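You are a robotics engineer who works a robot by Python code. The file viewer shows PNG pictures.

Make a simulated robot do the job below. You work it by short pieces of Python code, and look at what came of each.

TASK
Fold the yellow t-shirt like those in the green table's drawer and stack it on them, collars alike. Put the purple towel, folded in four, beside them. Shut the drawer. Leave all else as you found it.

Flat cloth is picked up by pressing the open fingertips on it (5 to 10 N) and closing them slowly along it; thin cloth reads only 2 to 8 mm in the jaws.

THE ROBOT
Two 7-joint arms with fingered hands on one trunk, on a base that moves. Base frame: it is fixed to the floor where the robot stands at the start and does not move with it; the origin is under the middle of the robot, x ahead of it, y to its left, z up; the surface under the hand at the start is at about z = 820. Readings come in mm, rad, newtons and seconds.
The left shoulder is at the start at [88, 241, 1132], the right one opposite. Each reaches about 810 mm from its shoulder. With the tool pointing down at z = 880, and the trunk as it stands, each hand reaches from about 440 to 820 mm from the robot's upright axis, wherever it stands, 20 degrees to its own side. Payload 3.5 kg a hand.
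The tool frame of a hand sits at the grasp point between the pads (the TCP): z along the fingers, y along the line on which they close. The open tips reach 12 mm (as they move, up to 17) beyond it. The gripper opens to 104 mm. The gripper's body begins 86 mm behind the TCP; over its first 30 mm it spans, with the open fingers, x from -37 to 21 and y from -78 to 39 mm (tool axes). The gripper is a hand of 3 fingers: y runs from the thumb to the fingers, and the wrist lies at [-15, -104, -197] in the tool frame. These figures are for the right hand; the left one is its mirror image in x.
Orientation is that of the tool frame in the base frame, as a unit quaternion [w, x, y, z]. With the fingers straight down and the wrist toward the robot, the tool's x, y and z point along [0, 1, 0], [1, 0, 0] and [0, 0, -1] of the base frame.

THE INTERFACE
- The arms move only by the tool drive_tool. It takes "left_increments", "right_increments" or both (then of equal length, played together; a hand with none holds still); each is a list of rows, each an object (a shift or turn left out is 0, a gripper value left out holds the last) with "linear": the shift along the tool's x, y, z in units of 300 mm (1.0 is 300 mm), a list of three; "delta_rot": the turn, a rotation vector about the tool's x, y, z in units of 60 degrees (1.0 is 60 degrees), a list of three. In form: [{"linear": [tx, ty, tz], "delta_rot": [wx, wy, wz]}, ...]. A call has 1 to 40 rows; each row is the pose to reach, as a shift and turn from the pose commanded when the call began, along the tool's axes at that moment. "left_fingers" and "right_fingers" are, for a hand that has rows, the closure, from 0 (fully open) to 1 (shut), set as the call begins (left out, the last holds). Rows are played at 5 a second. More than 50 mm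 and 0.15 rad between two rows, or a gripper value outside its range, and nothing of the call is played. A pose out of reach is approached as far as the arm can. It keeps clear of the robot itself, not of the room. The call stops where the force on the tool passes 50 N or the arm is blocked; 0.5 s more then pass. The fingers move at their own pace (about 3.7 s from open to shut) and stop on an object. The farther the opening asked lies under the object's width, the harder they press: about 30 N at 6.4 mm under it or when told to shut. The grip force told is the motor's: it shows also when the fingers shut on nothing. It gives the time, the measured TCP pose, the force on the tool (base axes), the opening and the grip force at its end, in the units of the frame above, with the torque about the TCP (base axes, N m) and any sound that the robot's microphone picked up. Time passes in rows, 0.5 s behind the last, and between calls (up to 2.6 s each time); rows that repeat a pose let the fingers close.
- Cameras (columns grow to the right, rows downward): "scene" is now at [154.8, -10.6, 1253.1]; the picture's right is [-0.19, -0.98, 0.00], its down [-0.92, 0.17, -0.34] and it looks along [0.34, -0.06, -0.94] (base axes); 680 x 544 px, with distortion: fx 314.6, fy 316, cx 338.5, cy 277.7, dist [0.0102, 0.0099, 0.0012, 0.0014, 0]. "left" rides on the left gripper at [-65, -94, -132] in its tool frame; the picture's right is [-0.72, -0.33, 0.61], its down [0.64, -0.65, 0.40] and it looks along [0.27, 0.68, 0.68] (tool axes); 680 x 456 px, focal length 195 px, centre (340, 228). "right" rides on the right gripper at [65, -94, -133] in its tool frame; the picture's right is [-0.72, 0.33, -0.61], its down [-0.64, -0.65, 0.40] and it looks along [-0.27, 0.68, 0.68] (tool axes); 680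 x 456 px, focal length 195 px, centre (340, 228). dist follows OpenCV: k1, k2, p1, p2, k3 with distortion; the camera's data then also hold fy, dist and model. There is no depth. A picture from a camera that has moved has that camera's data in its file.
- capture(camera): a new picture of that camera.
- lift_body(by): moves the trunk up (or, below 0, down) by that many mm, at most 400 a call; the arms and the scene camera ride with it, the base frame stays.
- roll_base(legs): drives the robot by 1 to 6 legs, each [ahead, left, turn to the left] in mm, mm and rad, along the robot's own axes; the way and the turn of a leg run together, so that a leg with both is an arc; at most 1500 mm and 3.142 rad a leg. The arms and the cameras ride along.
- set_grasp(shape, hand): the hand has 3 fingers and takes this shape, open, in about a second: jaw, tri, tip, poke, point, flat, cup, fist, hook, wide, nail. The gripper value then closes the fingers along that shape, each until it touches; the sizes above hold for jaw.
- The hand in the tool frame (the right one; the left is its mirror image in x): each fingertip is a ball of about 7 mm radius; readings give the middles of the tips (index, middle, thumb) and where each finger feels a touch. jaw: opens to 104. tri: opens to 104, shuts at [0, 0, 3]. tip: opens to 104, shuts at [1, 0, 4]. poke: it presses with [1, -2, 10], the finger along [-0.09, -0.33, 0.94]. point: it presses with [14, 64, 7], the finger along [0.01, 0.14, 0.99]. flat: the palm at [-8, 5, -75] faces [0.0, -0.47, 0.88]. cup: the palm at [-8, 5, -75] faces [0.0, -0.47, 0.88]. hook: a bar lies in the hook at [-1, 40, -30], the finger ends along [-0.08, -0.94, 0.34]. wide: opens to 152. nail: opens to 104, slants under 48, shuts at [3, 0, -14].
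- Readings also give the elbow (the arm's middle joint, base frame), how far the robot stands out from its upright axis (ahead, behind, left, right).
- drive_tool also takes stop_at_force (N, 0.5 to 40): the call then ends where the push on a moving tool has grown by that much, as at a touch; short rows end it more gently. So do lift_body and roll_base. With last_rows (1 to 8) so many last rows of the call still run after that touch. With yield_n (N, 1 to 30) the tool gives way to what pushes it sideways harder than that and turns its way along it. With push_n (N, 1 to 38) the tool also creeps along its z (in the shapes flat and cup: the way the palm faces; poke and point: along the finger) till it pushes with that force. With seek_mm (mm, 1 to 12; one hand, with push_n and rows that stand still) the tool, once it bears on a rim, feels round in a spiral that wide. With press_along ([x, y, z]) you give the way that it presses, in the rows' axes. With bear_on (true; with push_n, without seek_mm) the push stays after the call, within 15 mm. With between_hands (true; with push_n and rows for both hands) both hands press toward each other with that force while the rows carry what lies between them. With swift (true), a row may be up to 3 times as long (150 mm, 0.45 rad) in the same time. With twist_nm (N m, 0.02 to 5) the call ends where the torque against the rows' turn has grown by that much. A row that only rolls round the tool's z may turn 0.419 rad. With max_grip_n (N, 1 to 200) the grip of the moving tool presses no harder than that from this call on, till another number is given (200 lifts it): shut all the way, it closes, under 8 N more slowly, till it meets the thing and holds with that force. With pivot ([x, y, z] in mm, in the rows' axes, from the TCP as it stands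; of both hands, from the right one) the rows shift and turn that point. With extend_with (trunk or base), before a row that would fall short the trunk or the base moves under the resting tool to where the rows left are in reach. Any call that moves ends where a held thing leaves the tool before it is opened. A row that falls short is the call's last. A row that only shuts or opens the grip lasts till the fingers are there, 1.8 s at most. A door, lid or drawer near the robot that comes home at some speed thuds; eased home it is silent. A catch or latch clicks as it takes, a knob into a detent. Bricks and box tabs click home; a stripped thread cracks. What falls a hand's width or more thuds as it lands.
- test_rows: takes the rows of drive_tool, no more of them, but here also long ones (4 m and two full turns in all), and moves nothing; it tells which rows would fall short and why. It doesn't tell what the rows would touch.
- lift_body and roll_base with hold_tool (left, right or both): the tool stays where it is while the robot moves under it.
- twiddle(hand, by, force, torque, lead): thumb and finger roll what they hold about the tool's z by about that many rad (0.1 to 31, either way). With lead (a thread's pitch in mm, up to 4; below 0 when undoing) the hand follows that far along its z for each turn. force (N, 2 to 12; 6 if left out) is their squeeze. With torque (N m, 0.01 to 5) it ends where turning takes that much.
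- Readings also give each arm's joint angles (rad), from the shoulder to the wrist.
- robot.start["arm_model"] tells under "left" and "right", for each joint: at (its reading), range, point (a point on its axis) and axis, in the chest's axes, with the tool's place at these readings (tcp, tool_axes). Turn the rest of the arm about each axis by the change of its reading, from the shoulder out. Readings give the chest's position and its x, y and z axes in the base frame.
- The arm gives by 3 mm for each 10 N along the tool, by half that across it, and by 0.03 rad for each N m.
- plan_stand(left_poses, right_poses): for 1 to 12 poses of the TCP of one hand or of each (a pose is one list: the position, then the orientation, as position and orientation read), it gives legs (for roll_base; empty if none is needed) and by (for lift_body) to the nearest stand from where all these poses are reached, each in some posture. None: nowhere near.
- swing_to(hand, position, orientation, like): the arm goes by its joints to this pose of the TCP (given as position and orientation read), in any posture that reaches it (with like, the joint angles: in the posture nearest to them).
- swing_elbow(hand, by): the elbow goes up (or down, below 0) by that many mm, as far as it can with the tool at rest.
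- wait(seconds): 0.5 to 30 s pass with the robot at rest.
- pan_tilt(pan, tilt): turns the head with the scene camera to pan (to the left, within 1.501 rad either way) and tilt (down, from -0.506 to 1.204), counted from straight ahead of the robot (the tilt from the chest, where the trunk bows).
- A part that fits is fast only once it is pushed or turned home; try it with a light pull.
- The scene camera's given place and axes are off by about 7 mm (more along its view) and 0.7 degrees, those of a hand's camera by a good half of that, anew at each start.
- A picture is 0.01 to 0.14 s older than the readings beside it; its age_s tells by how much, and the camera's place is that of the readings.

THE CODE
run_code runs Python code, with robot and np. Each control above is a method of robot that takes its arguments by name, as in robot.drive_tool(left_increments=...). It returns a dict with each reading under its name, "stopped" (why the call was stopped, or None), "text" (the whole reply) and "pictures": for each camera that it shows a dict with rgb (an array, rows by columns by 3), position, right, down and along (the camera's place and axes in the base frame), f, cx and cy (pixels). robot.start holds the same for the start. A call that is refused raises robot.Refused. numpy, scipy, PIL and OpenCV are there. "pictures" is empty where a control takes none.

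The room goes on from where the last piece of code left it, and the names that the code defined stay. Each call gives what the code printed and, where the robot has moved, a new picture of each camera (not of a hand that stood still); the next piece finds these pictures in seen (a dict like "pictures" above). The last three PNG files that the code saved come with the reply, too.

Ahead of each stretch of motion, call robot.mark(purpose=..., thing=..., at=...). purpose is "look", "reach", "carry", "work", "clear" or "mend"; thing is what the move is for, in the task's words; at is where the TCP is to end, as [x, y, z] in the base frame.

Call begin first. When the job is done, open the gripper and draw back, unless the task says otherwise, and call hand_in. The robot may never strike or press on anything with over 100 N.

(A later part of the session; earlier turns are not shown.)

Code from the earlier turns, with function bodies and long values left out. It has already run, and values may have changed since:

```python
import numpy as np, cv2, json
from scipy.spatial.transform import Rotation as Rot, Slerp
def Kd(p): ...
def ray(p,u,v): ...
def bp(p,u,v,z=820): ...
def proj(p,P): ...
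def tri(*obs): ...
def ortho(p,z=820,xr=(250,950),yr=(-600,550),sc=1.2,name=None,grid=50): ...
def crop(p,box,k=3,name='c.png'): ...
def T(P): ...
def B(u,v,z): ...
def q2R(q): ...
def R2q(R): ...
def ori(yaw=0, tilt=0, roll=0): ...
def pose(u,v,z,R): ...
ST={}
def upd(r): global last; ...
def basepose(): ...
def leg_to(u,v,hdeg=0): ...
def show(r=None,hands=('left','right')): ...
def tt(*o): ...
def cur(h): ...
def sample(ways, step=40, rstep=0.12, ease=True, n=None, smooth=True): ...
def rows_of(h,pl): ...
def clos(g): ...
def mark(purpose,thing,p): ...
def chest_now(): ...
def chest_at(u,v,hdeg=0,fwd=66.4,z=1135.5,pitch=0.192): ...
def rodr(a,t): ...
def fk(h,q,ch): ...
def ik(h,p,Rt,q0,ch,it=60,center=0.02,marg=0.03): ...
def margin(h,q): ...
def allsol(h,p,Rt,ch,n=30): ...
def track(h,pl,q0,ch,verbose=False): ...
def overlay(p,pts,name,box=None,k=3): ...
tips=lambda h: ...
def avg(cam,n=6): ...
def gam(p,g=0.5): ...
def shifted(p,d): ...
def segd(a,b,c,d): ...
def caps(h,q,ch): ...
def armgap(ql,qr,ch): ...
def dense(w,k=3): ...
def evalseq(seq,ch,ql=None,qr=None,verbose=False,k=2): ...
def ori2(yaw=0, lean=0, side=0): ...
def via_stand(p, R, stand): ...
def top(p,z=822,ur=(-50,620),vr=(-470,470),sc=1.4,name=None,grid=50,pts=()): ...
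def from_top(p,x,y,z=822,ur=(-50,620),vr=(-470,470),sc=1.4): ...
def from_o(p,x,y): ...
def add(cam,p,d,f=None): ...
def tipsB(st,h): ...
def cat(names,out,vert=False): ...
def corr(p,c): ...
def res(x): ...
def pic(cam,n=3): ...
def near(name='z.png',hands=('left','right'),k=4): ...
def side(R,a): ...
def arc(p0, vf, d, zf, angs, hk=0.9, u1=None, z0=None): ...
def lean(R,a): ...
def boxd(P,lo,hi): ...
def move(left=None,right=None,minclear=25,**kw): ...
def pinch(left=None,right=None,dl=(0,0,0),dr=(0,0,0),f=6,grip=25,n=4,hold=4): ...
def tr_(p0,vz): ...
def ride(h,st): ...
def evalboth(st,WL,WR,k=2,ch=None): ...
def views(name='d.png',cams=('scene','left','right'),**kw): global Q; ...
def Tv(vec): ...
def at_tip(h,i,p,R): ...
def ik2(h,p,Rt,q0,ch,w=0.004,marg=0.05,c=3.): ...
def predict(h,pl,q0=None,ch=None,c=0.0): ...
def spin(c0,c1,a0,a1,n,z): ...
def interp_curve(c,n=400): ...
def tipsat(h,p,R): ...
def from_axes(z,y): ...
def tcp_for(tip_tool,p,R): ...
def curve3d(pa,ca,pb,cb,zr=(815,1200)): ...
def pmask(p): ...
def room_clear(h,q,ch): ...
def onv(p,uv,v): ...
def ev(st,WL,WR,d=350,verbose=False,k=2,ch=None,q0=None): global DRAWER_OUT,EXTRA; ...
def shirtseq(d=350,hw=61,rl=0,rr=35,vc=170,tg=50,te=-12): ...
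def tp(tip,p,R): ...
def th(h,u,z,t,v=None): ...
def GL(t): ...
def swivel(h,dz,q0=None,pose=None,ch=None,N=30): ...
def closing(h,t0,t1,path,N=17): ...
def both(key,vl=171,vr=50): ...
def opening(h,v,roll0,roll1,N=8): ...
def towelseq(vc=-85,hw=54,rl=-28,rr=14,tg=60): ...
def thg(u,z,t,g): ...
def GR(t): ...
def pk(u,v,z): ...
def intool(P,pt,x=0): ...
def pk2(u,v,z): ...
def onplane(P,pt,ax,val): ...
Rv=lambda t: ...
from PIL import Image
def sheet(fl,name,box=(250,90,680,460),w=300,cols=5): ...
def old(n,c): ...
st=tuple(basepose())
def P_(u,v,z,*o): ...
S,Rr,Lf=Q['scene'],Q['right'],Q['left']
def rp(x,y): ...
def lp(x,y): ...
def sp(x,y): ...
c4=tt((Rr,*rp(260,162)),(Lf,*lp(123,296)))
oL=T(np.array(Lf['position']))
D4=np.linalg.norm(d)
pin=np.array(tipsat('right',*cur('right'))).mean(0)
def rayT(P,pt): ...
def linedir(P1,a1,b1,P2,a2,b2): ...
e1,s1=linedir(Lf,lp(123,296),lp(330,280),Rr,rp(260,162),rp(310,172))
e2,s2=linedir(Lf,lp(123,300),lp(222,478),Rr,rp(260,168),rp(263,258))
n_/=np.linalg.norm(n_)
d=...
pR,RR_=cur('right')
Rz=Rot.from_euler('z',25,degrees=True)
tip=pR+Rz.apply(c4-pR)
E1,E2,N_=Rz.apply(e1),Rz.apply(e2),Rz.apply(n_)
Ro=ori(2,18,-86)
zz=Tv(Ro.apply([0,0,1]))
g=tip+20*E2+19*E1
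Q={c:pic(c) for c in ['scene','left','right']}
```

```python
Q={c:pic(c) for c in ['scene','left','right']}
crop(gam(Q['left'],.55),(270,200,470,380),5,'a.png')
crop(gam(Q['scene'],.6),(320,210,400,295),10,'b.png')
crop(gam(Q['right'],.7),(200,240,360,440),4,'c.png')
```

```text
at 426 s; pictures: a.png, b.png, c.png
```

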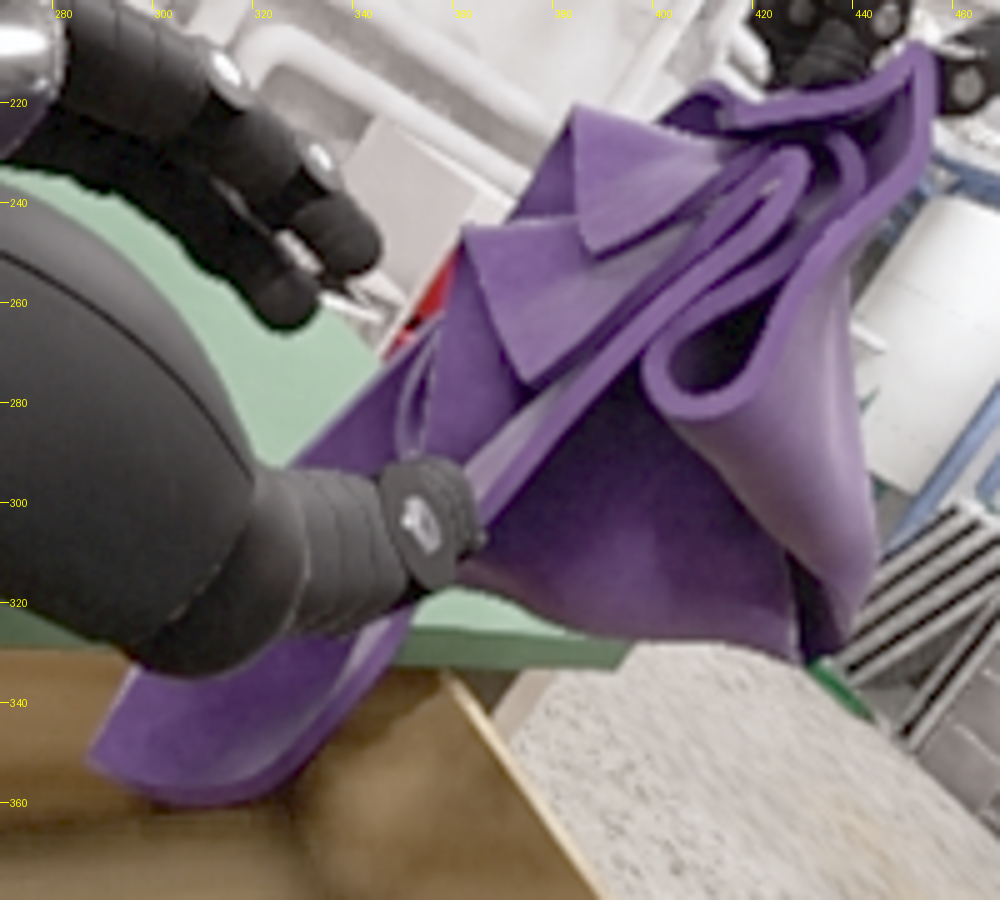

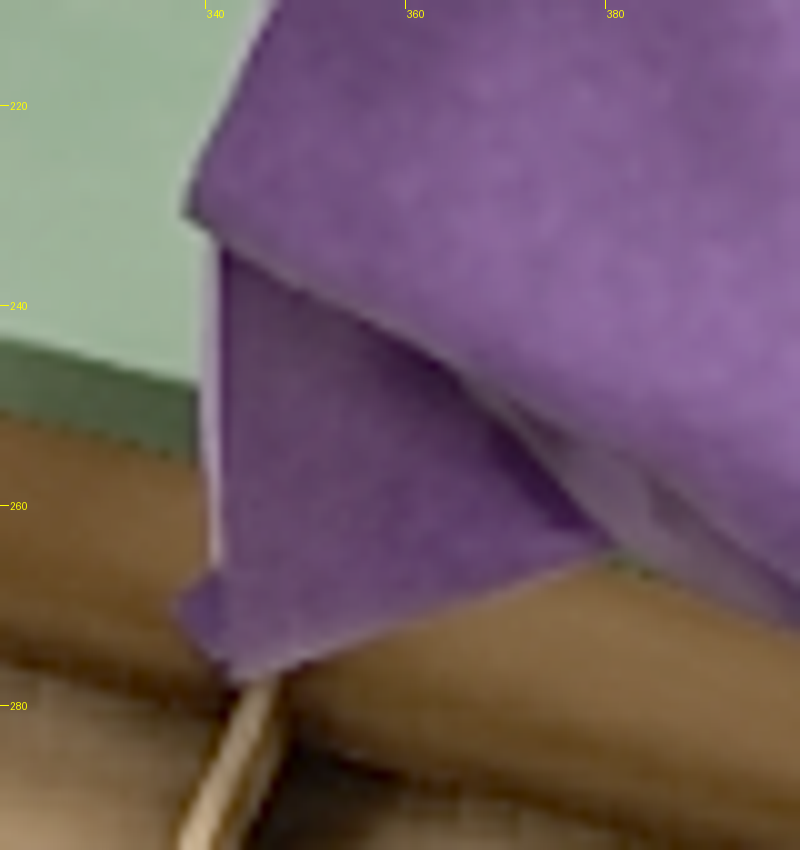

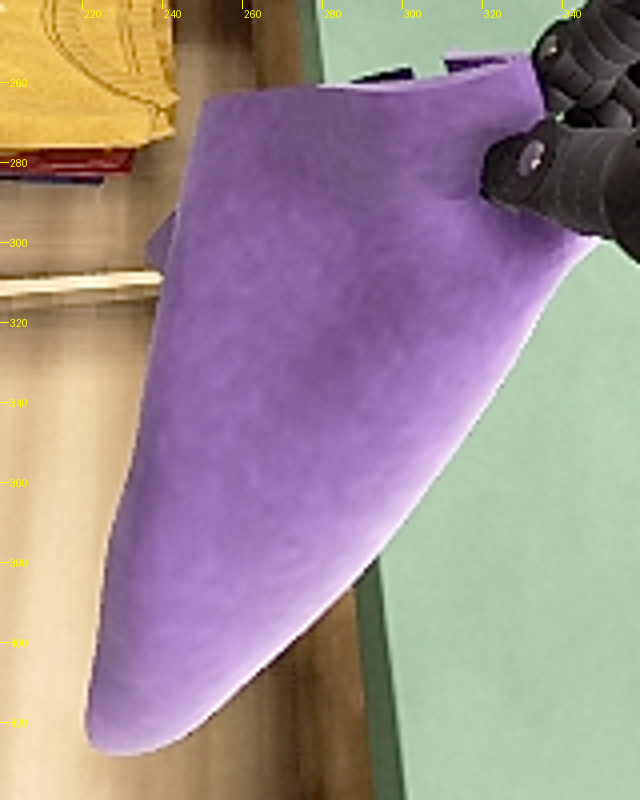

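```python
S,Rr,Lf=Q['scene'],Q['right'],Q['left']
def lp(x,y): return (270+x/5-.5,200+y/5-.5)
def sp(x,y): return (320+x/10-.5,210+y/10-.5)
print('tip');c4=tt((S,*sp(170,605)),(Lf,*lp(87,762)))
def curve_match(P1,pts1,P2,pts2):
    # for each point of view 1 the point of a polyline in view 2 whose ray meets it best
    d2=np.vstack([np.linspace(pts2[i],pts2[i+1],25) for i in range(len(pts2)-1)]);out=[]
    for a in pts1:
        rs=[tri((P1,*a),(P2,*b)) for b in d2];k=int(np.argmin([max(e) for X,e in rs]));out.append(T(rs[k][0]));print(np.round(a),np.round(T(rs[k][0])),np.round(max(rs[k][1]),1),np.round(d2[k]))
    return np.array(out)
eL=[lp(*p) for p in [(87,762),(130,790),(180,803),(240,800),(300,760),(360,690),(410,610),(490,510),(600,380),(700,290)]]
eS=[sp(*p) for p in [(170,605),(200,645),(235,682),(222,600),(212,480),(208,350),(210,240)]]
curve_match(Lf,eL,S,eS)
overlay(gam(Rr,.7),[c4],'c.png',(200,240,360,440),4)
```

```text
tip
[-97.4  -7.2 853.9] [1.2, 1.2]
[287. 352.] [-96. -10. 850.] 0.0 [338. 272.]
[296. 358.] [-104.  -20.  850.] 0.0 [341. 276.]
[306. 360.] [-113.  -26.  857.] 0.5 [343. 278.]
[318. 360.] [-124.  -30.  871.] 0.4 [343. 278.]
[330. 352.] [-135.  -25.  894.] 0.0 [338. 272.]
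[342. 338.] [-134.  -30.  913.] 0.1 [341. 266.]
[352. 322.] [-134.  -29.  935.] 0.2 [341. 256.]
[368. 302.] [-137.  -29.  964.] 0.1 [340. 243.]
[390. 276.] [-144.  -31.  997.] 5.7 [340. 234.]
[410. 258.] [-155.  -34. 1018.] 13.9 [340. 234.]
at 426 s; pictures: c.png
```

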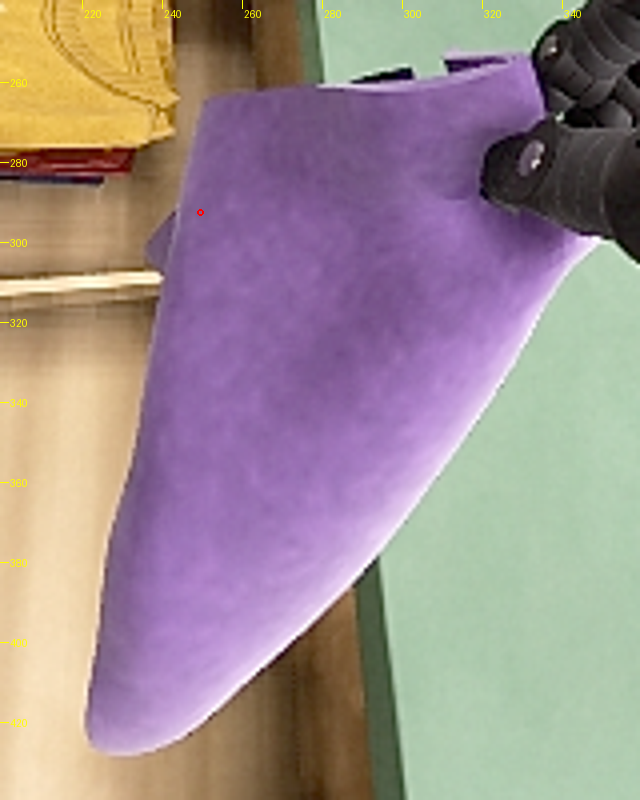

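```python
q00={h:ST[h+'_joint angles'] for h in ('left','right')}
for zR in (1190,):
  for yf in (180,155,135):
    g=np.array([-150,-25,zR-225.]);Ro=ori(10,0,-88);zz=Tv(Ro.apply([0,0,1]));v0=20;u0=0
    WL=[cur('left'),(g-65*zz,Ro),(g,Ro),P_(-100,v0,1130,0,40,-45),P_(u0-10,v0,1105,0,45,-40),P_(u0+135,v0,970,0,50,-40),P_(u0+90,v0,910,0,50,-40),P_(u0+20,v0,848,0,45,-40)]
    WR=[cur('right'),P_(-120,-70,zR,100,12),P_(-120,-70,zR,100,12),P_(-100,v0-255,1130,yf,-10),P_(u0-10,v0-255,1105,yf,-20),P_(u0+135,v0-255,970,yf,-45),P_(u0+90,v0-255,910,yf,-40),P_(u0+35,v0-255,848,yf,-25)]
    print(yf);qs=ev(st,WL,WR,d=340,verbose=True,ch=chest_now(),q0=q00,k=6)
```

```text
180
(np.float64(-636.7023631654184), np.float64(-205.3589071347326), np.float64(19.559239276068283))  | l err 29 marg 0.16 clear 49 fore/front | r err 0 marg 0.01 clear 132 wrist/green | gap 89
    l [0.63, 0.21, -0.11, 1.53, 1.79, -1.11, 0.06] 0 [-509.1  159.   877.9] 71 fore/front
    l [0.48, 0.31, -0.14, 1.78, 1.58, -0.97, 0.54] 0 [-558.6  172.5  865.2] 84 fore/front
    l [0.48, 0.23, -0.27, 1.83, 1.41, -0.86, 0.63] 0 [-548.7  145.3  857.3] 75 fore/front
    l [1.01, 0.35, -0.35, 1.88, 1.13, -0.95, 0.39] 0 [-449.   217.8  958. ] 131 upper/front
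    l [1.11, 0.22, -0.44, 1.52, 1.14, -0.75, 0.09] 0 [-413.5  188.2  973.9] 129 upper/front
    l [1.42, -0.17, -0.07, 0.2, 1.85, -0.68, -1.44] 29 [-342.2  100.1 1059.3] 130 fore/green
    l [1.3, -0.14, -0.04, 0.2, 1.9, -0.78, -1.59] 10 [-354.   104.6 1025. ] 80 wrist/green
    l [0.89, -0.01, -0.27, 0.83, 1.8, -0.68, -1.19] 0 [-426.5  114.5  919.6] 49 fore/front
    r [1.69, 0.56, -1.04, 1.96, 1.13, -1.4, 0.7] 0 [-170.1 -442.4 1129.4] 284 upper/front
    r [1.84, 0.4, -0.86, 1.34, 1.82, -1.52, -0.35] 0 [-170.3 -397.6 1175.6] 295 upper/front
    r [1.88, 0.43, -0.93, 1.34, 1.87, -1.47, -0.36] 0 [-171.7 -405.1 1184.3] 298 upper/front
    r [2.34, 0.48, -1.89, 1.15, 2.47, -2.0, -2.04] 0 [-206.2 -429.3 1279. ] 304 upper/front
    r [2.28, 0.33, -2.04, 0.79, 2.33, -1.94, -2.36] 0 [-199.7 -382.6 1268.3] 304 upper/front
    r [1.95, 0.28, -1.95, 0.6, 1.86, -1.43, -2.52] 0 [-174.  -358.3 1179.6] 242 wrist/green
    r [1.87, 0.43, -1.84, 0.93, 1.75, -1.41, -2.33] 0 [-168.2 -401.4 1155.8] 187 wrist/green
    r [1.73, 0.41, -1.77, 0.86, 1.83, -1.54, -2.37] 0 [-167.8 -394.1 1117.7] 132 wrist/green
155
(np.float64(-636.7023631654184), np.float64(-205.3589071347326), np.float64(19.559239276068283))  | l err 29 marg 0.16 clear 49 fore/front | r err 6 marg 0.03 clear 132 wrist/green | gap 89
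    l [0.63, 0.21, -0.11, 1.53, 1.79, -1.11, 0.06] 0 [-509.1  159.   877.9] 71 fore/front
    l [0.48, 0.31, -0.14, 1.78, 1.58, -0.97, 0.54] 0 [-558.6  172.5  865.2] 84 fore/front
    l [0.48, 0.23, -0.27, 1.83, 1.41, -0.86, 0.63] 0 [-548.7  145.3  857.3] 75 fore/front
    l [1.01, 0.35, -0.35, 1.88, 1.13, -0.95, 0.39] 0 [-449.   217.8  958. ] 131 upper/front
    l [1.11, 0.22, -0.44, 1.52, 1.14, -0.75, 0.09] 0 [-413.5  188.2  973.9] 129 upper/front
    l [1.42, -0.17, -0.07, 0.2, 1.85, -0.68, -1.44] 29 [-342.2  100.1 1059.3] 130 fore/green
    l [1.3, -0.14, -0.04, 0.2, 1.9, -0.78, -1.59] 10 [-354.   104.6 1025. ] 80 wrist/green
    l [0.89, -0.01, -0.27, 0.83, 1.8, -0.68, -1.19] 0 [-426.5  114.5  919.6] 49 fore/front
    r [1.69, 0.56, -1.04, 1.96, 1.13, -1.4, 0.7] 0 [-170.1 -442.4 1129.4] 284 upper/front
    r [1.84, 0.4, -0.86, 1.34, 1.82, -1.52, -0.35] 0 [-170.3 -397.6 1175.6] 295 upper/front
    r [1.88, 0.43, -0.93, 1.34, 1.87, -1.47, -0.36] 0 [-171.7 -405.1 1184.3] 298 upper/front
    r [2.11, 0.59, -1.43, 1.22, 2.26, -1.98, -1.47] 0 [-187.1 -452.8 1227.8] 304 upper/front
    r [2.23, 0.39, -1.88, 0.8, 2.26, -1.89, -1.89] 0 [-193.6 -396.  1256.5] 304 upper/front
    r [1.88, 0.07, -1.96, 0.2, 1.85, -1.51, -2.25] 6 [-187.4 -295.8 1159. ] 241 wrist/green
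    r [1.85, 0.33, -1.84, 0.75, 1.75, -1.45, -1.96] 0 [-169.6 -368.6 1150.4] 187 wrist/green
    r [1.71, 0.41, -1.73, 0.83, 1.85, -1.49, -1.97] 0 [-168.  -394.3 1114. ] 132 wrist/green
135
(np.float64(-636.7023631654184), np.float64(-205.3589071347326), np.float64(19.559239276068283))  | l err 29 marg 0.16 clear 49 fore/front | r err 20 marg 0.13 clear 132 wrist/green | gap 89
    l [0.63, 0.21, -0.11, 1.53, 1.79, -1.11, 0.06] 0 [-509.1  159.   877.9] 71 fore/front
    l [0.48, 0.31, -0.14, 1.78, 1.58, -0.97, 0.54] 0 [-558.6  172.5  865.2] 84 fore/front
    l [0.48, 0.23, -0.27, 1.83, 1.41, -0.86, 0.63] 0 [-548.7  145.3  857.3] 75 fore/front
    l [1.01, 0.35, -0.35, 1.88, 1.13, -0.95, 0.39] 0 [-449.   217.8  958. ] 131 upper/front
    l [1.11, 0.22, -0.44, 1.52, 1.14, -0.75, 0.09] 0 [-413.5  188.2  973.9] 129 upper/front
    l [1.42, -0.17, -0.07, 0.2, 1.85, -0.68, -1.44] 29 [-342.2  100.1 1059.3] 130 fore/green
    l [1.3, -0.14, -0.04, 0.2, 1.9, -0.78, -1.59] 10 [-354.   104.6 1025. ] 80 wrist/green
    l [0.89, -0.01, -0.27, 0.83, 1.8, -0.68, -1.19] 0 [-426.5  114.5  919.6] 49 fore/front
    r [1.69, 0.56, -1.04, 1.96, 1.13, -1.4, 0.7] 0 [-170.1 -442.4 1129.4] 284 upper/front
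    r [1.84, 0.4, -0.86, 1.34, 1.82, -1.52, -0.35] 0 [-170.3 -397.6 1175.6] 295 upper/front
    r [1.88, 0.43, -0.93, 1.34, 1.87, -1.47, -0.36] 0 [-171.7 -405.1 1184.3] 298 upper/front
    r [2.04, 0.66, -1.3, 1.31, 2.17, -1.88, -1.11] 0 [-186.4 -472.8 1211.1] 304 upper/front
    r [2.19, 0.44, -1.74, 0.86, 2.16, -1.83, -1.51] 0 [-189.4 -410.9 1246.3] 304 upper/front
    r [1.88, 0.06, -1.91, 0.2, 1.78, -1.53, -1.9] 20 [-189.1 -291.3 1158. ] 239 wrist/green
    r [1.81, 0.19, -1.81, 0.47, 1.75, -1.5, -1.74] 0 [-176.5 -327.7 1139.9] 187 wrist/green
    r [1.69, 0.43, -1.69, 0.83, 1.84, -1.43, -1.64] 0 [-168.2 -398.4 1110.8] 132 wrist/green
at 426 s; pictures: none, as the robot has not moved
```

```python
g=np.array([-150,-25,963.]);Ro=ori(10,0,-88);zz=Tv(Ro.apply([0,0,1]))
mark('mend','purple towel',g)
r=move(left=[(g-70*zz,Ro)],right=[((-120,-70,1190),ori(100,12))],hold=2)
Q={c:pic(c) for c in ['scene','left','right']}
crop(gam(Q['left'],.6),(280,140,540,360),4,'a.png')
crop(gam(Q['scene'],.6),(270,60,450,280),4,'b.png')
```

```text
t 428.5 stopped None base [-636.7 -205.4   19.6] chest [-283.3, 10.1, 1137.0] trunk [-231.0, 523.0]
  left T [-161.8   43.4  964.8] F [-1.4  2.9  4.2] gap 36.6 grip 0.1 elbow [-559.3  173.8  866. ] q [0.48, 0.32, -0.13, 1.76, 1.6, -0.98, 0.53]
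  right T [-120.2  -70.3 1190.2] F [-0.6  0.3 -0.8] gap 0.0 grip 19.9 elbow [-170.2 -395.3 1173. ] q [1.83, 0.39, -0.83, 1.34, 1.79, -1.54, -0.34]
  extra {'left_mean force': [-0.53, 2.89, 4.42], 'right_mean force': [-0.51, 0.3, -0.31], "left joints allow a turn about the tool's z of": [1.745, -2.618], "right joints allow a turn about the tool's z of": [2.967, -0.873]}
at 430 s; pictures: scene, right, left, a.png, b.png
```

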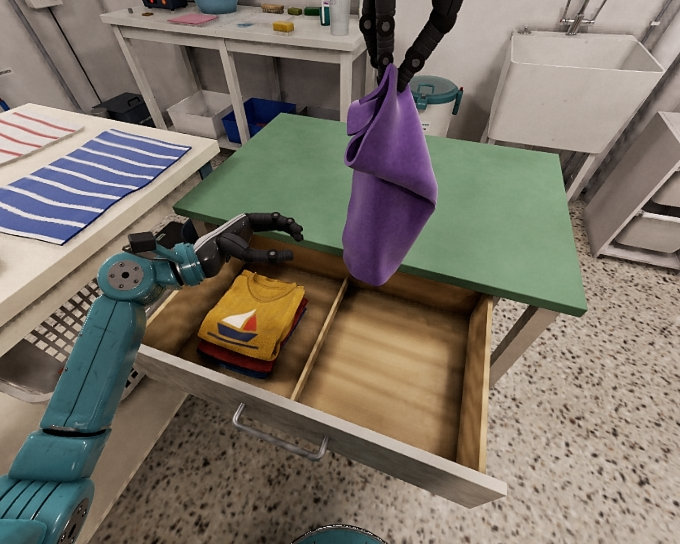

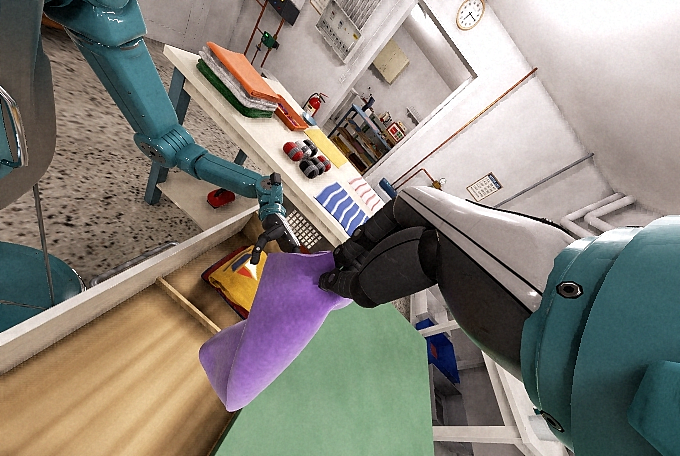

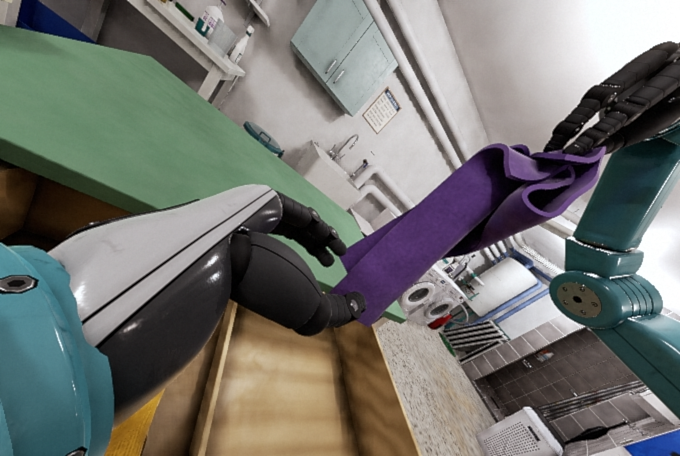

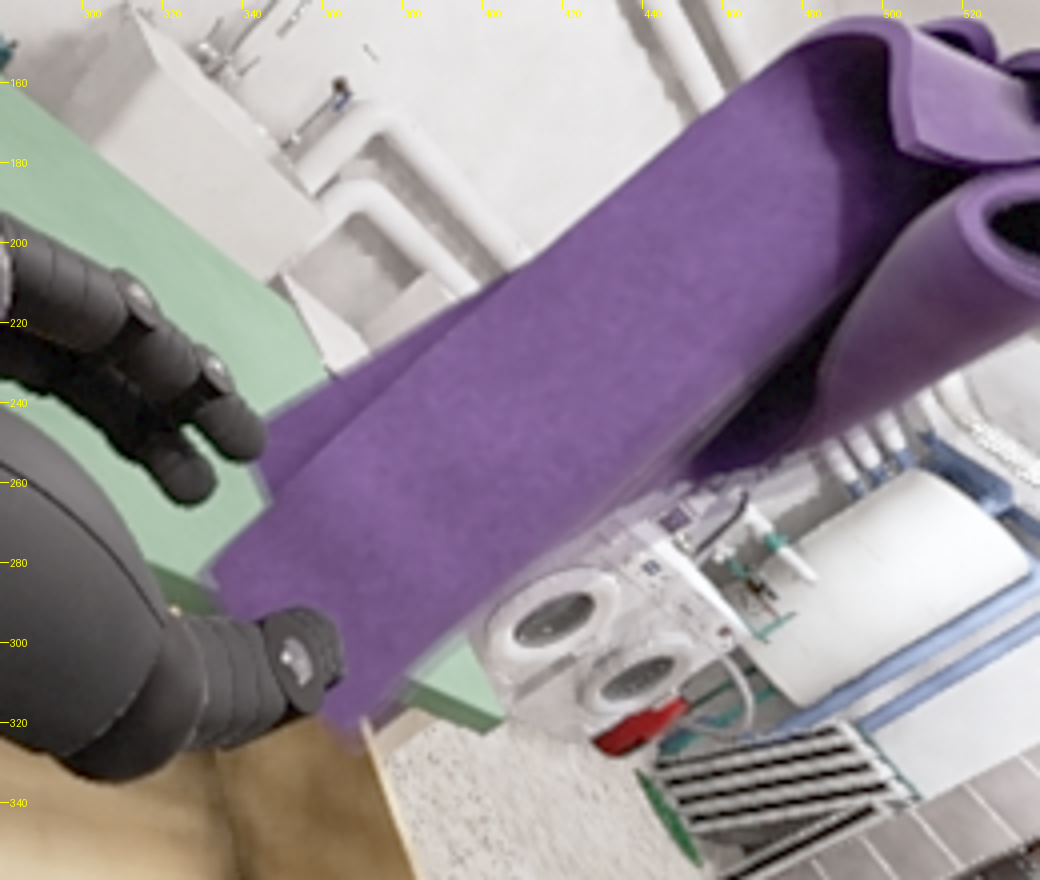

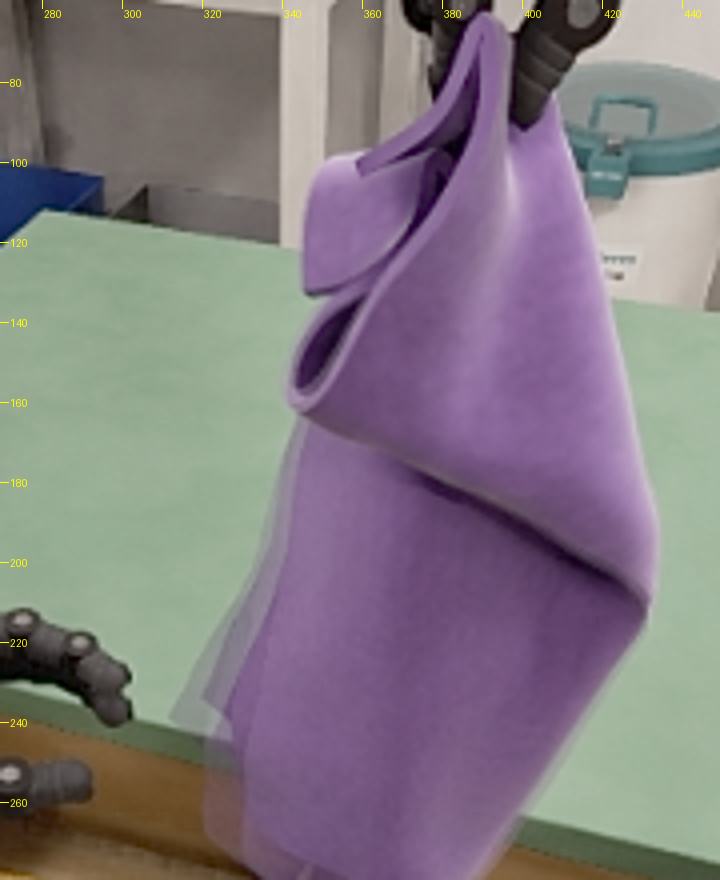

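```python
Q={c:pic(c) for c in ['scene','left','right']}
for c in Q: Image.fromarray(gam(Q[c],.7)['rgb']).resize((Q[c]['rgb'].shape[1]*2,Q[c]['rgb'].shape[0]*2),Image.BICUBIC).save(f'now_{c}.png')
```

```text
at 433 s; pictures: now_scene.png, now_left.png, now_right.png
```

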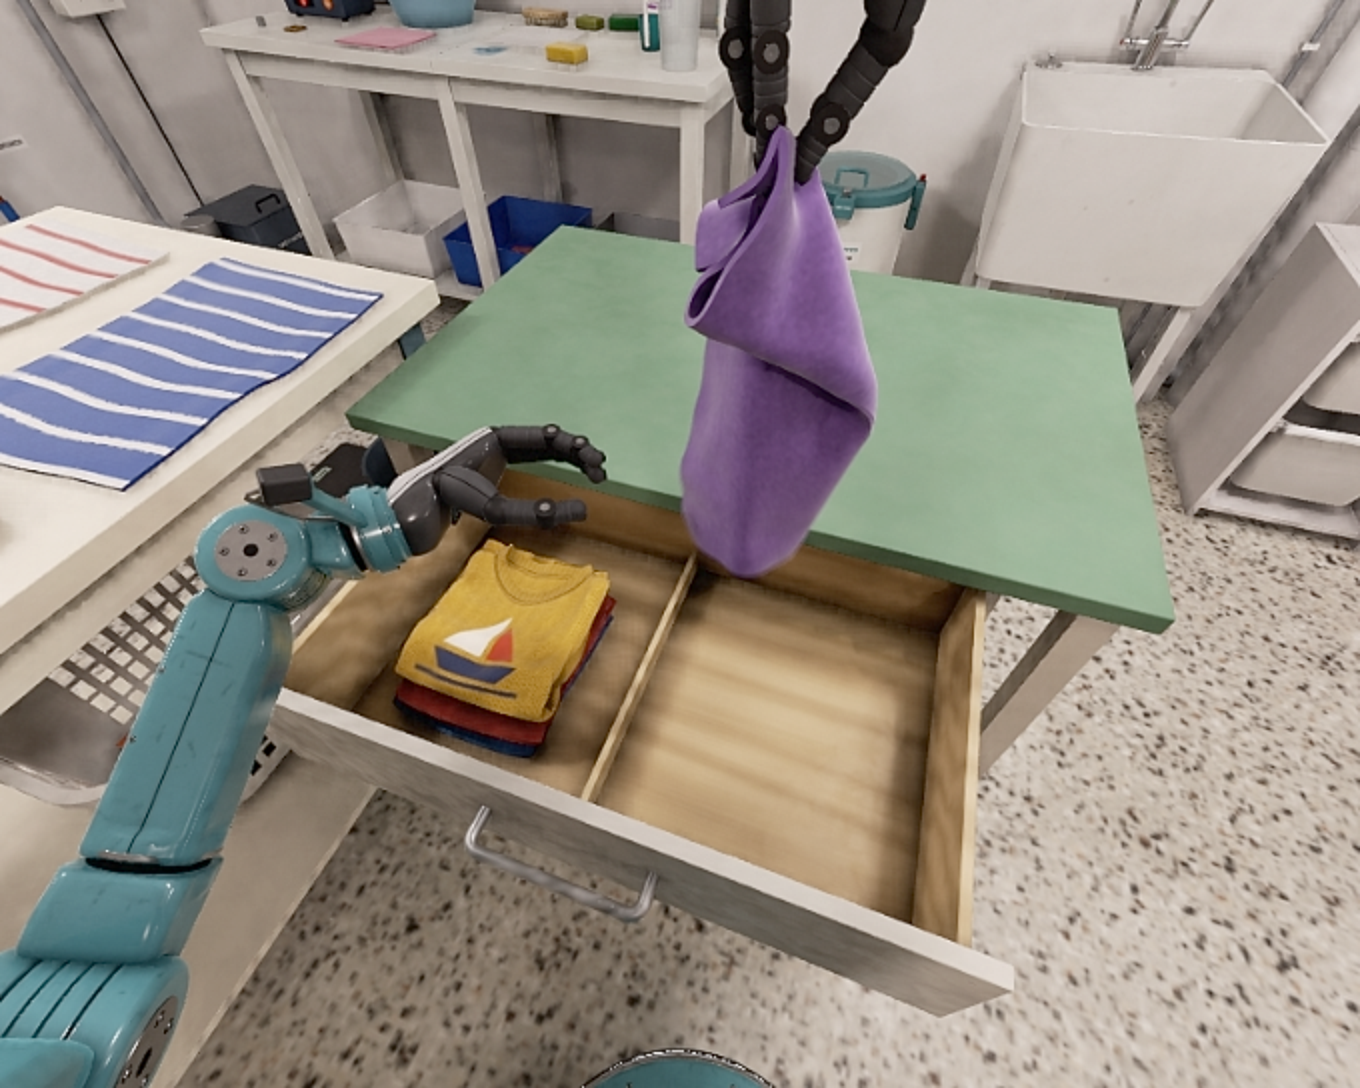

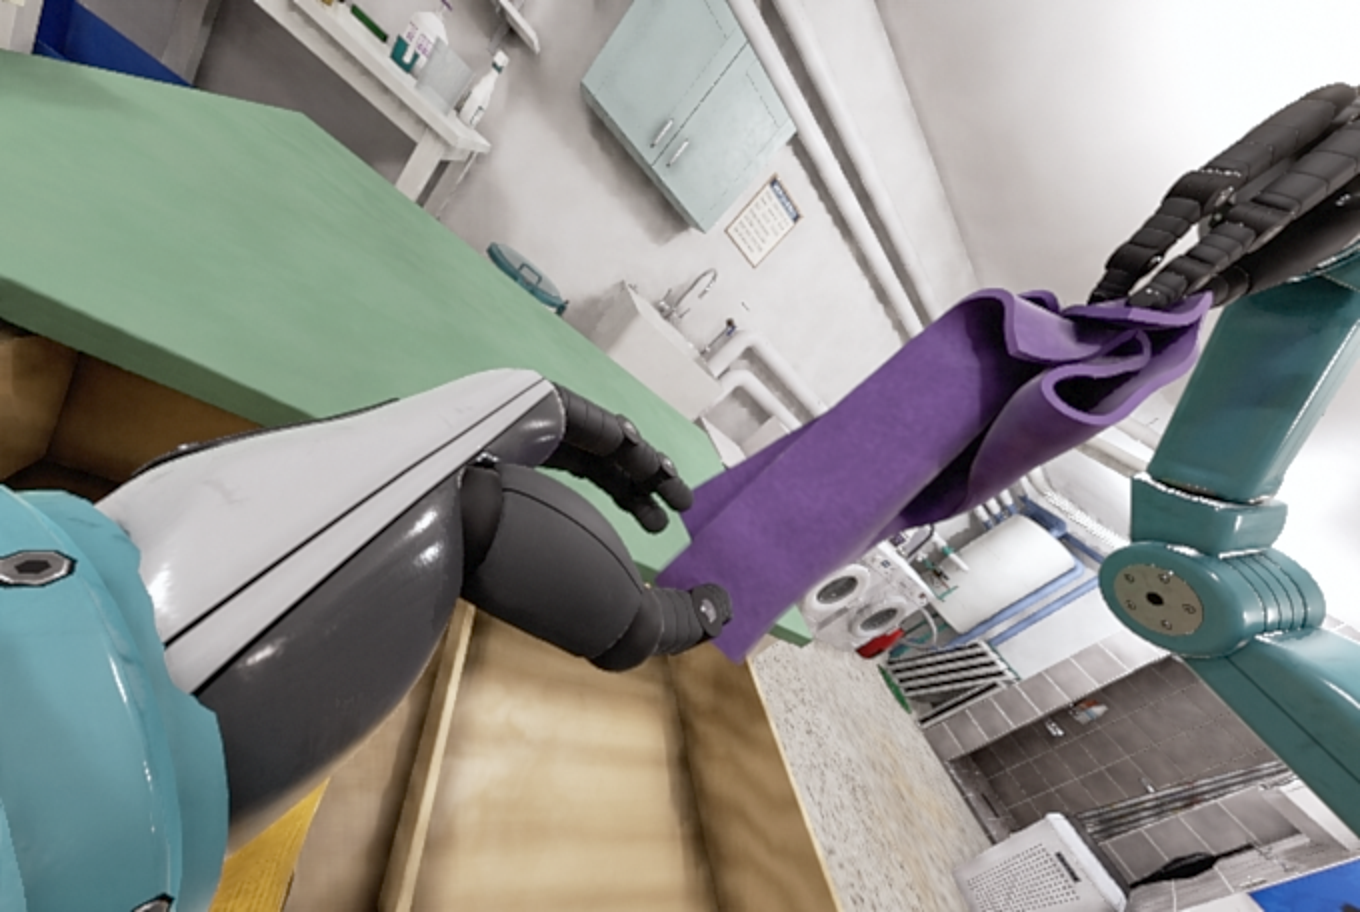

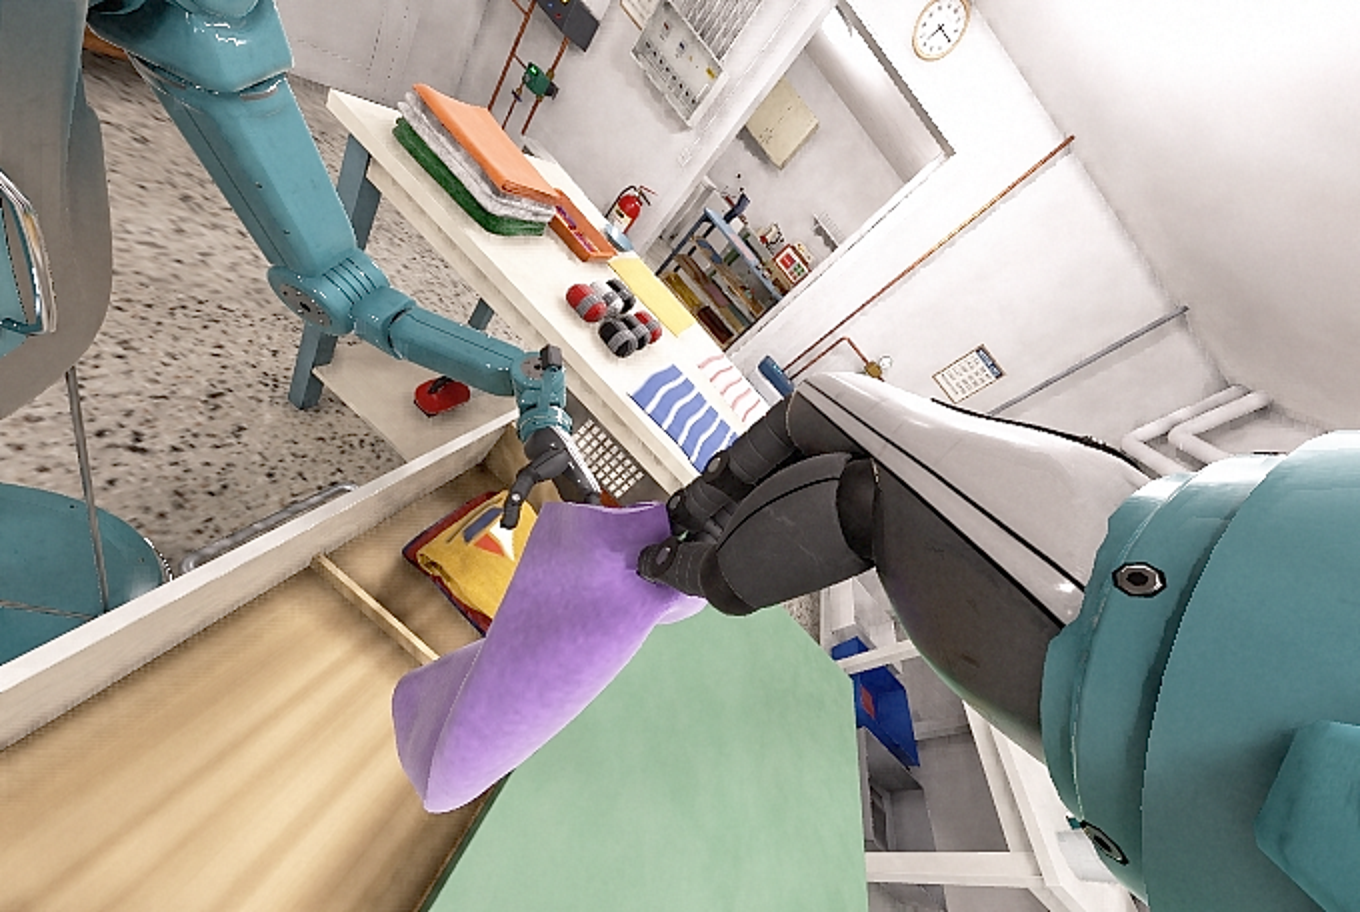

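```python
Qs=[{c:pic(c) for c in ['scene','left']} for i in range(3)]
ims=[]
for q in Qs:
    a=Image.fromarray(gam(q['left'],.55)['rgb']).crop((310,215,420,340)).resize((440,500),Image.BICUBIC)
    b=Image.fromarray(gam(q['scene'],.6)['rgb']).crop((320,180,430,305)).resize((440,500),Image.BICUBIC)
    ims.append((a,b))
I=Image.new('RGB',(1320,1000))
for i,(a,b) in enumerate(ims): I.paste(a,(440*i,0));I.paste(b,(440*i,500))
I.save('a.png')
```

```text
at 433 s; pictures: a.png
```

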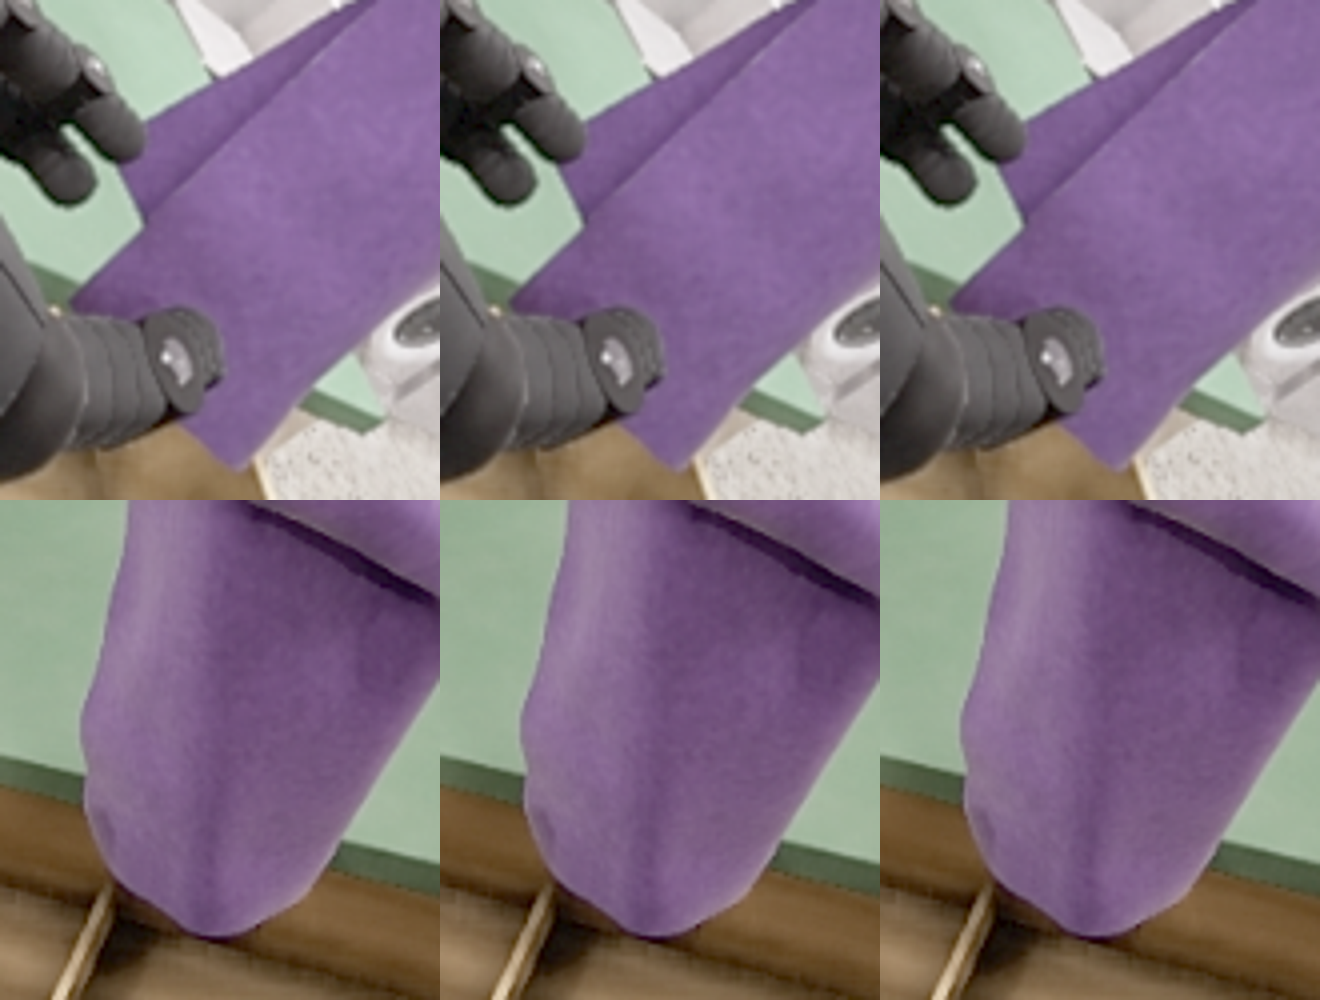

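```python
Q={c:pic(c) for c in ['scene','left','right']};S,Rr,Lf=Q['scene'],Q['right'],Q['left']
print('L3');tt((S,341.5,257),(Lf,327.5,290))
print('fold end');tt((S,372,289),(Lf,369,332),(Rr,197,355))
oL=T(np.array(Lf['position']));d=rayT(Lf,(337.5,250));pR=cur('right')[0]
for t in range(240,400,20):
    p=oL+t*d;print(t,np.round(p),round(np.linalg.norm(p-pR)),np.round(proj(S,B(*p))[0]))
q00={h:ST[h+'_joint angles'] for h in ('left','right')}
for p,o in [((-120,-90,1220),(170,-30)),((-120,-90,1220),(170,-50)),((-120,-90,1220),(160,-10,20)),((-120,-130,1220),(170,-30,20)),((-120,-130,1220),(170,-30,-20)),((-150,-110,1220),(170,-45)),((-150,-110,1200),(175,-35))]:
    print(p,o,end=' ');qs=ev(st,None,[cur('right'),P_(*p,*o)],d=340,ch=chest_now(),q0=q00,k=8);print(np.round(qs['right'][-1][0],2))
```

```text
L3
[-105.8  -19.7  897.8] [3.0, 3.0]
fold end
[-142.7  -95.5  888. ] [8.4, 4.3, 7.8]
240 [-95.   9. 948.] 256 [327. 229.]
260 [-81.  -3. 940.] 262 [337. 229.]
280 [-66. -15. 933.] 269 [346. 229.]
300 [-52. -26. 926.] 277 [355. 228.]
320 [-38. -38. 918.] 286 [363. 228.]
340 [-23. -50. 911.] 296 [371. 228.]
360 [ -9. -62. 904.] 308 [379. 227.]
380 [  5. -74. 896.] 320 [387. 227.]
(-120, -90, 1220) (170, -30) (np.float64(-636.7023631654184), np.float64(-205.3589071347326), np.float64(19.559239276068283))  | r err 0 marg 0.01 clear 295 upper/front
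[ 2.5 -0.  -1.8  0.7  2.3 -2.  -1.8]
(-120, -90, 1220) (170, -50) (np.float64(-636.7023631654184), np.float64(-205.3589071347326), np.float64(19.559239276068283))  | r err 0 marg 0.12 clear 295 upper/front
[ 2.5  0.1 -1.7  1.1  2.  -1.9 -1.6]
(-120, -90, 1220) (160, -10, 20) (np.float64(-636.7023631654184), np.float64(-205.3589071347326), np.float64(19.559239276068283))  | r err 57 marg 0.01 clear 295 upper/front
[ 2.5 -0.  -2.2  0.7  2.9 -2.  -1.6]
(-120, -130, 1220) (170, -30, 20) (np.float64(-636.7023631654184), np.float64(-205.3589071347326), np.float64(19.559239276068283))  | r err 17 marg 0.01 clear 295 upper/front
[ 2.6 -0.2 -2.5  0.7  2.9 -2.  -1.9]
(-120, -130, 1220) (170, -30, -20) (np.float64(-636.7023631654184), np.float64(-205.3589071347326), np.float64(19.559239276068283))  | r err 0 marg 0.17 clear 295 upper/front
[ 2.3  0.4 -1.3  1.2  2.1 -1.8 -1.7]
(-150, -110, 1220) (170, -45) (np.float64(-636.7023631654184), np.float64(-205.3589071347326), np.float64(19.559239276068283))  | r err 0 marg 0.12 clear 295 upper/front
[ 2.5  0.2 -1.6  1.2  2.1 -1.9 -1.5]
(-150, -110, 1200) (175, -35) (np.float64(-636.7023631654184), np.float64(-205.3589071347326), np.float64(19.559239276068283))  | r err 0 marg 0.10 clear 295 upper/front
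[ 2.4  0.2 -1.6  1.2  2.2 -1.9 -1.6]
at 433 s; pictures: none, as the robot has not moved
```

```python
mark('mend','purple towel',(-130,-120,1215))
r=move(right=[((-130,-120,1215),ori(170,-30,-15))],hold=2)
Q={c:pic(c) for c in ['scene','left','right']}
crop(gam(Q['left'],.6),(280,140,600,360),3,'a.png')
crop(gam(Q['scene'],.6),(280,30,480,300),4,'b.png')
```

```text
t 436.7 stopped None base [-636.7 -205.4   19.6] chest [-283.2, 10.1, 1136.6] trunk [-231.0, 523.0]
  right T [-129.8 -120.  1215.3] F [-0.3  1.8  0.3] gap 0.0 grip 19.6 elbow [-210.2 -381.  1288. ] q [2.29, 0.32, -1.34, 1.21, 2.1, -1.89, -1.66]
  extra {'left_mean force': [-0.79, 3.0, 4.15], 'right_mean force': [0.33, 1.61, 0.38], "right joints allow a turn about the tool's z of": [4.887, -1.396]}
at 438 s; pictures: scene, right, a.png, b.png
```

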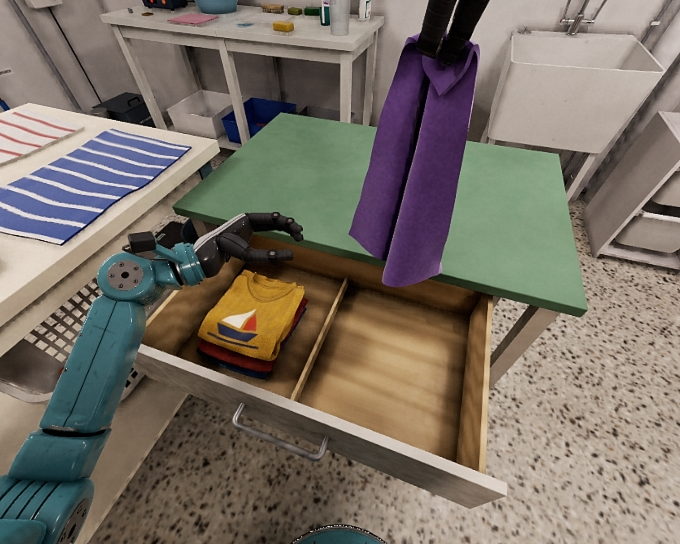

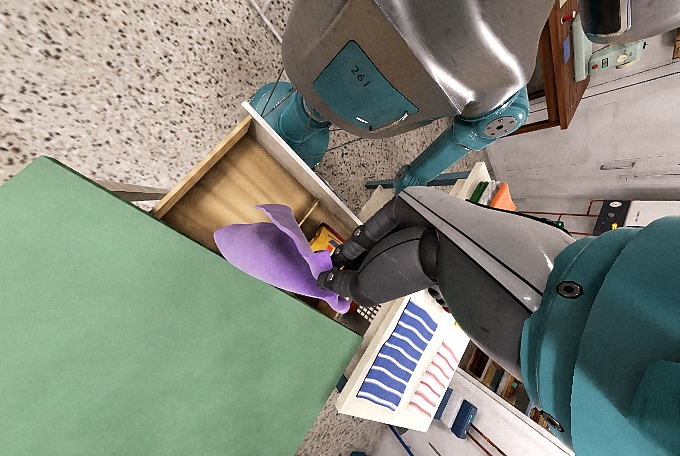

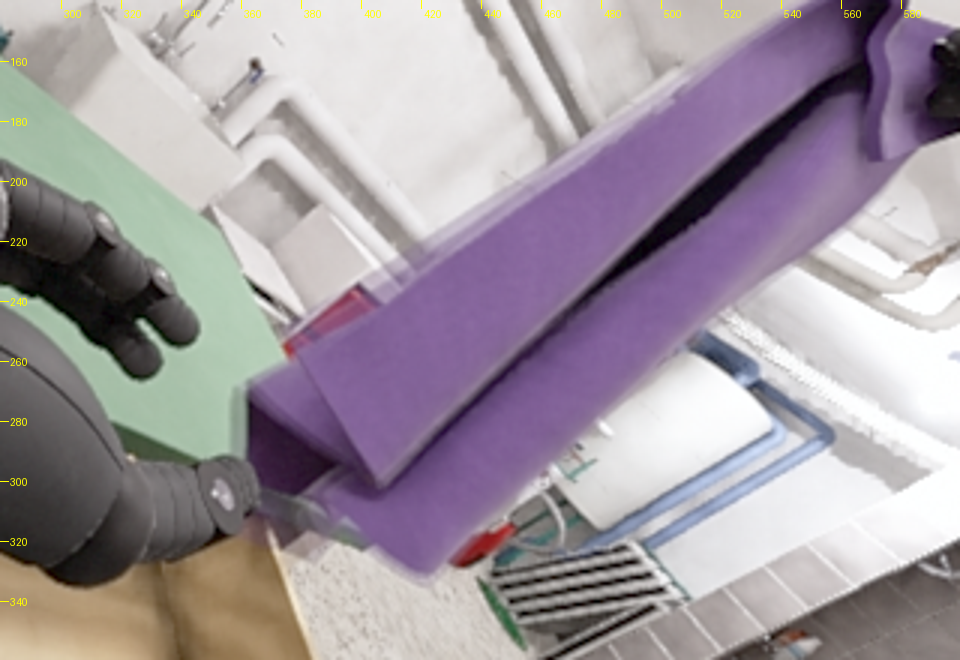

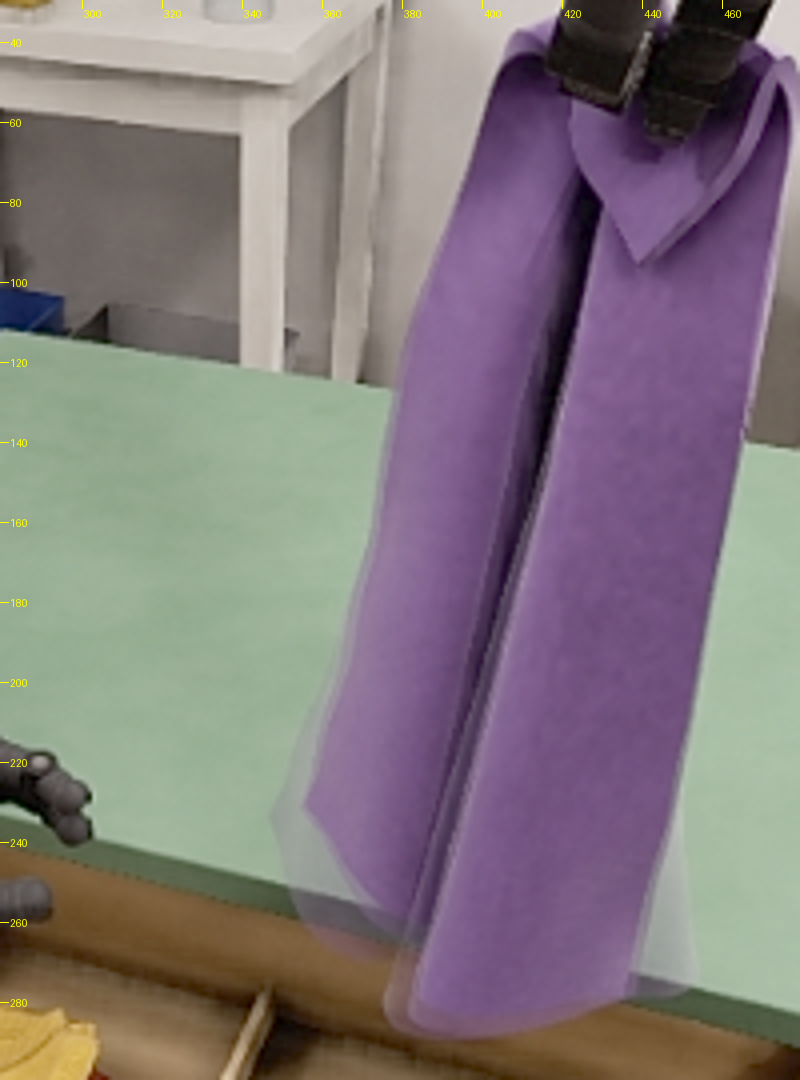

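```python
Q={c:pic(c) for c in ['scene','left','right']}
crop(gam(Q['left'],.55),(320,190,520,360),5,'a.png')
crop(gam(Q['scene'],.6),(330,180,470,310),7,'b.png')
crop(gam(Q['right'],.7),(195,185,375,330),5,'c.png')
```

```text
at 442 s; pictures: a.png, b.png, c.png
```

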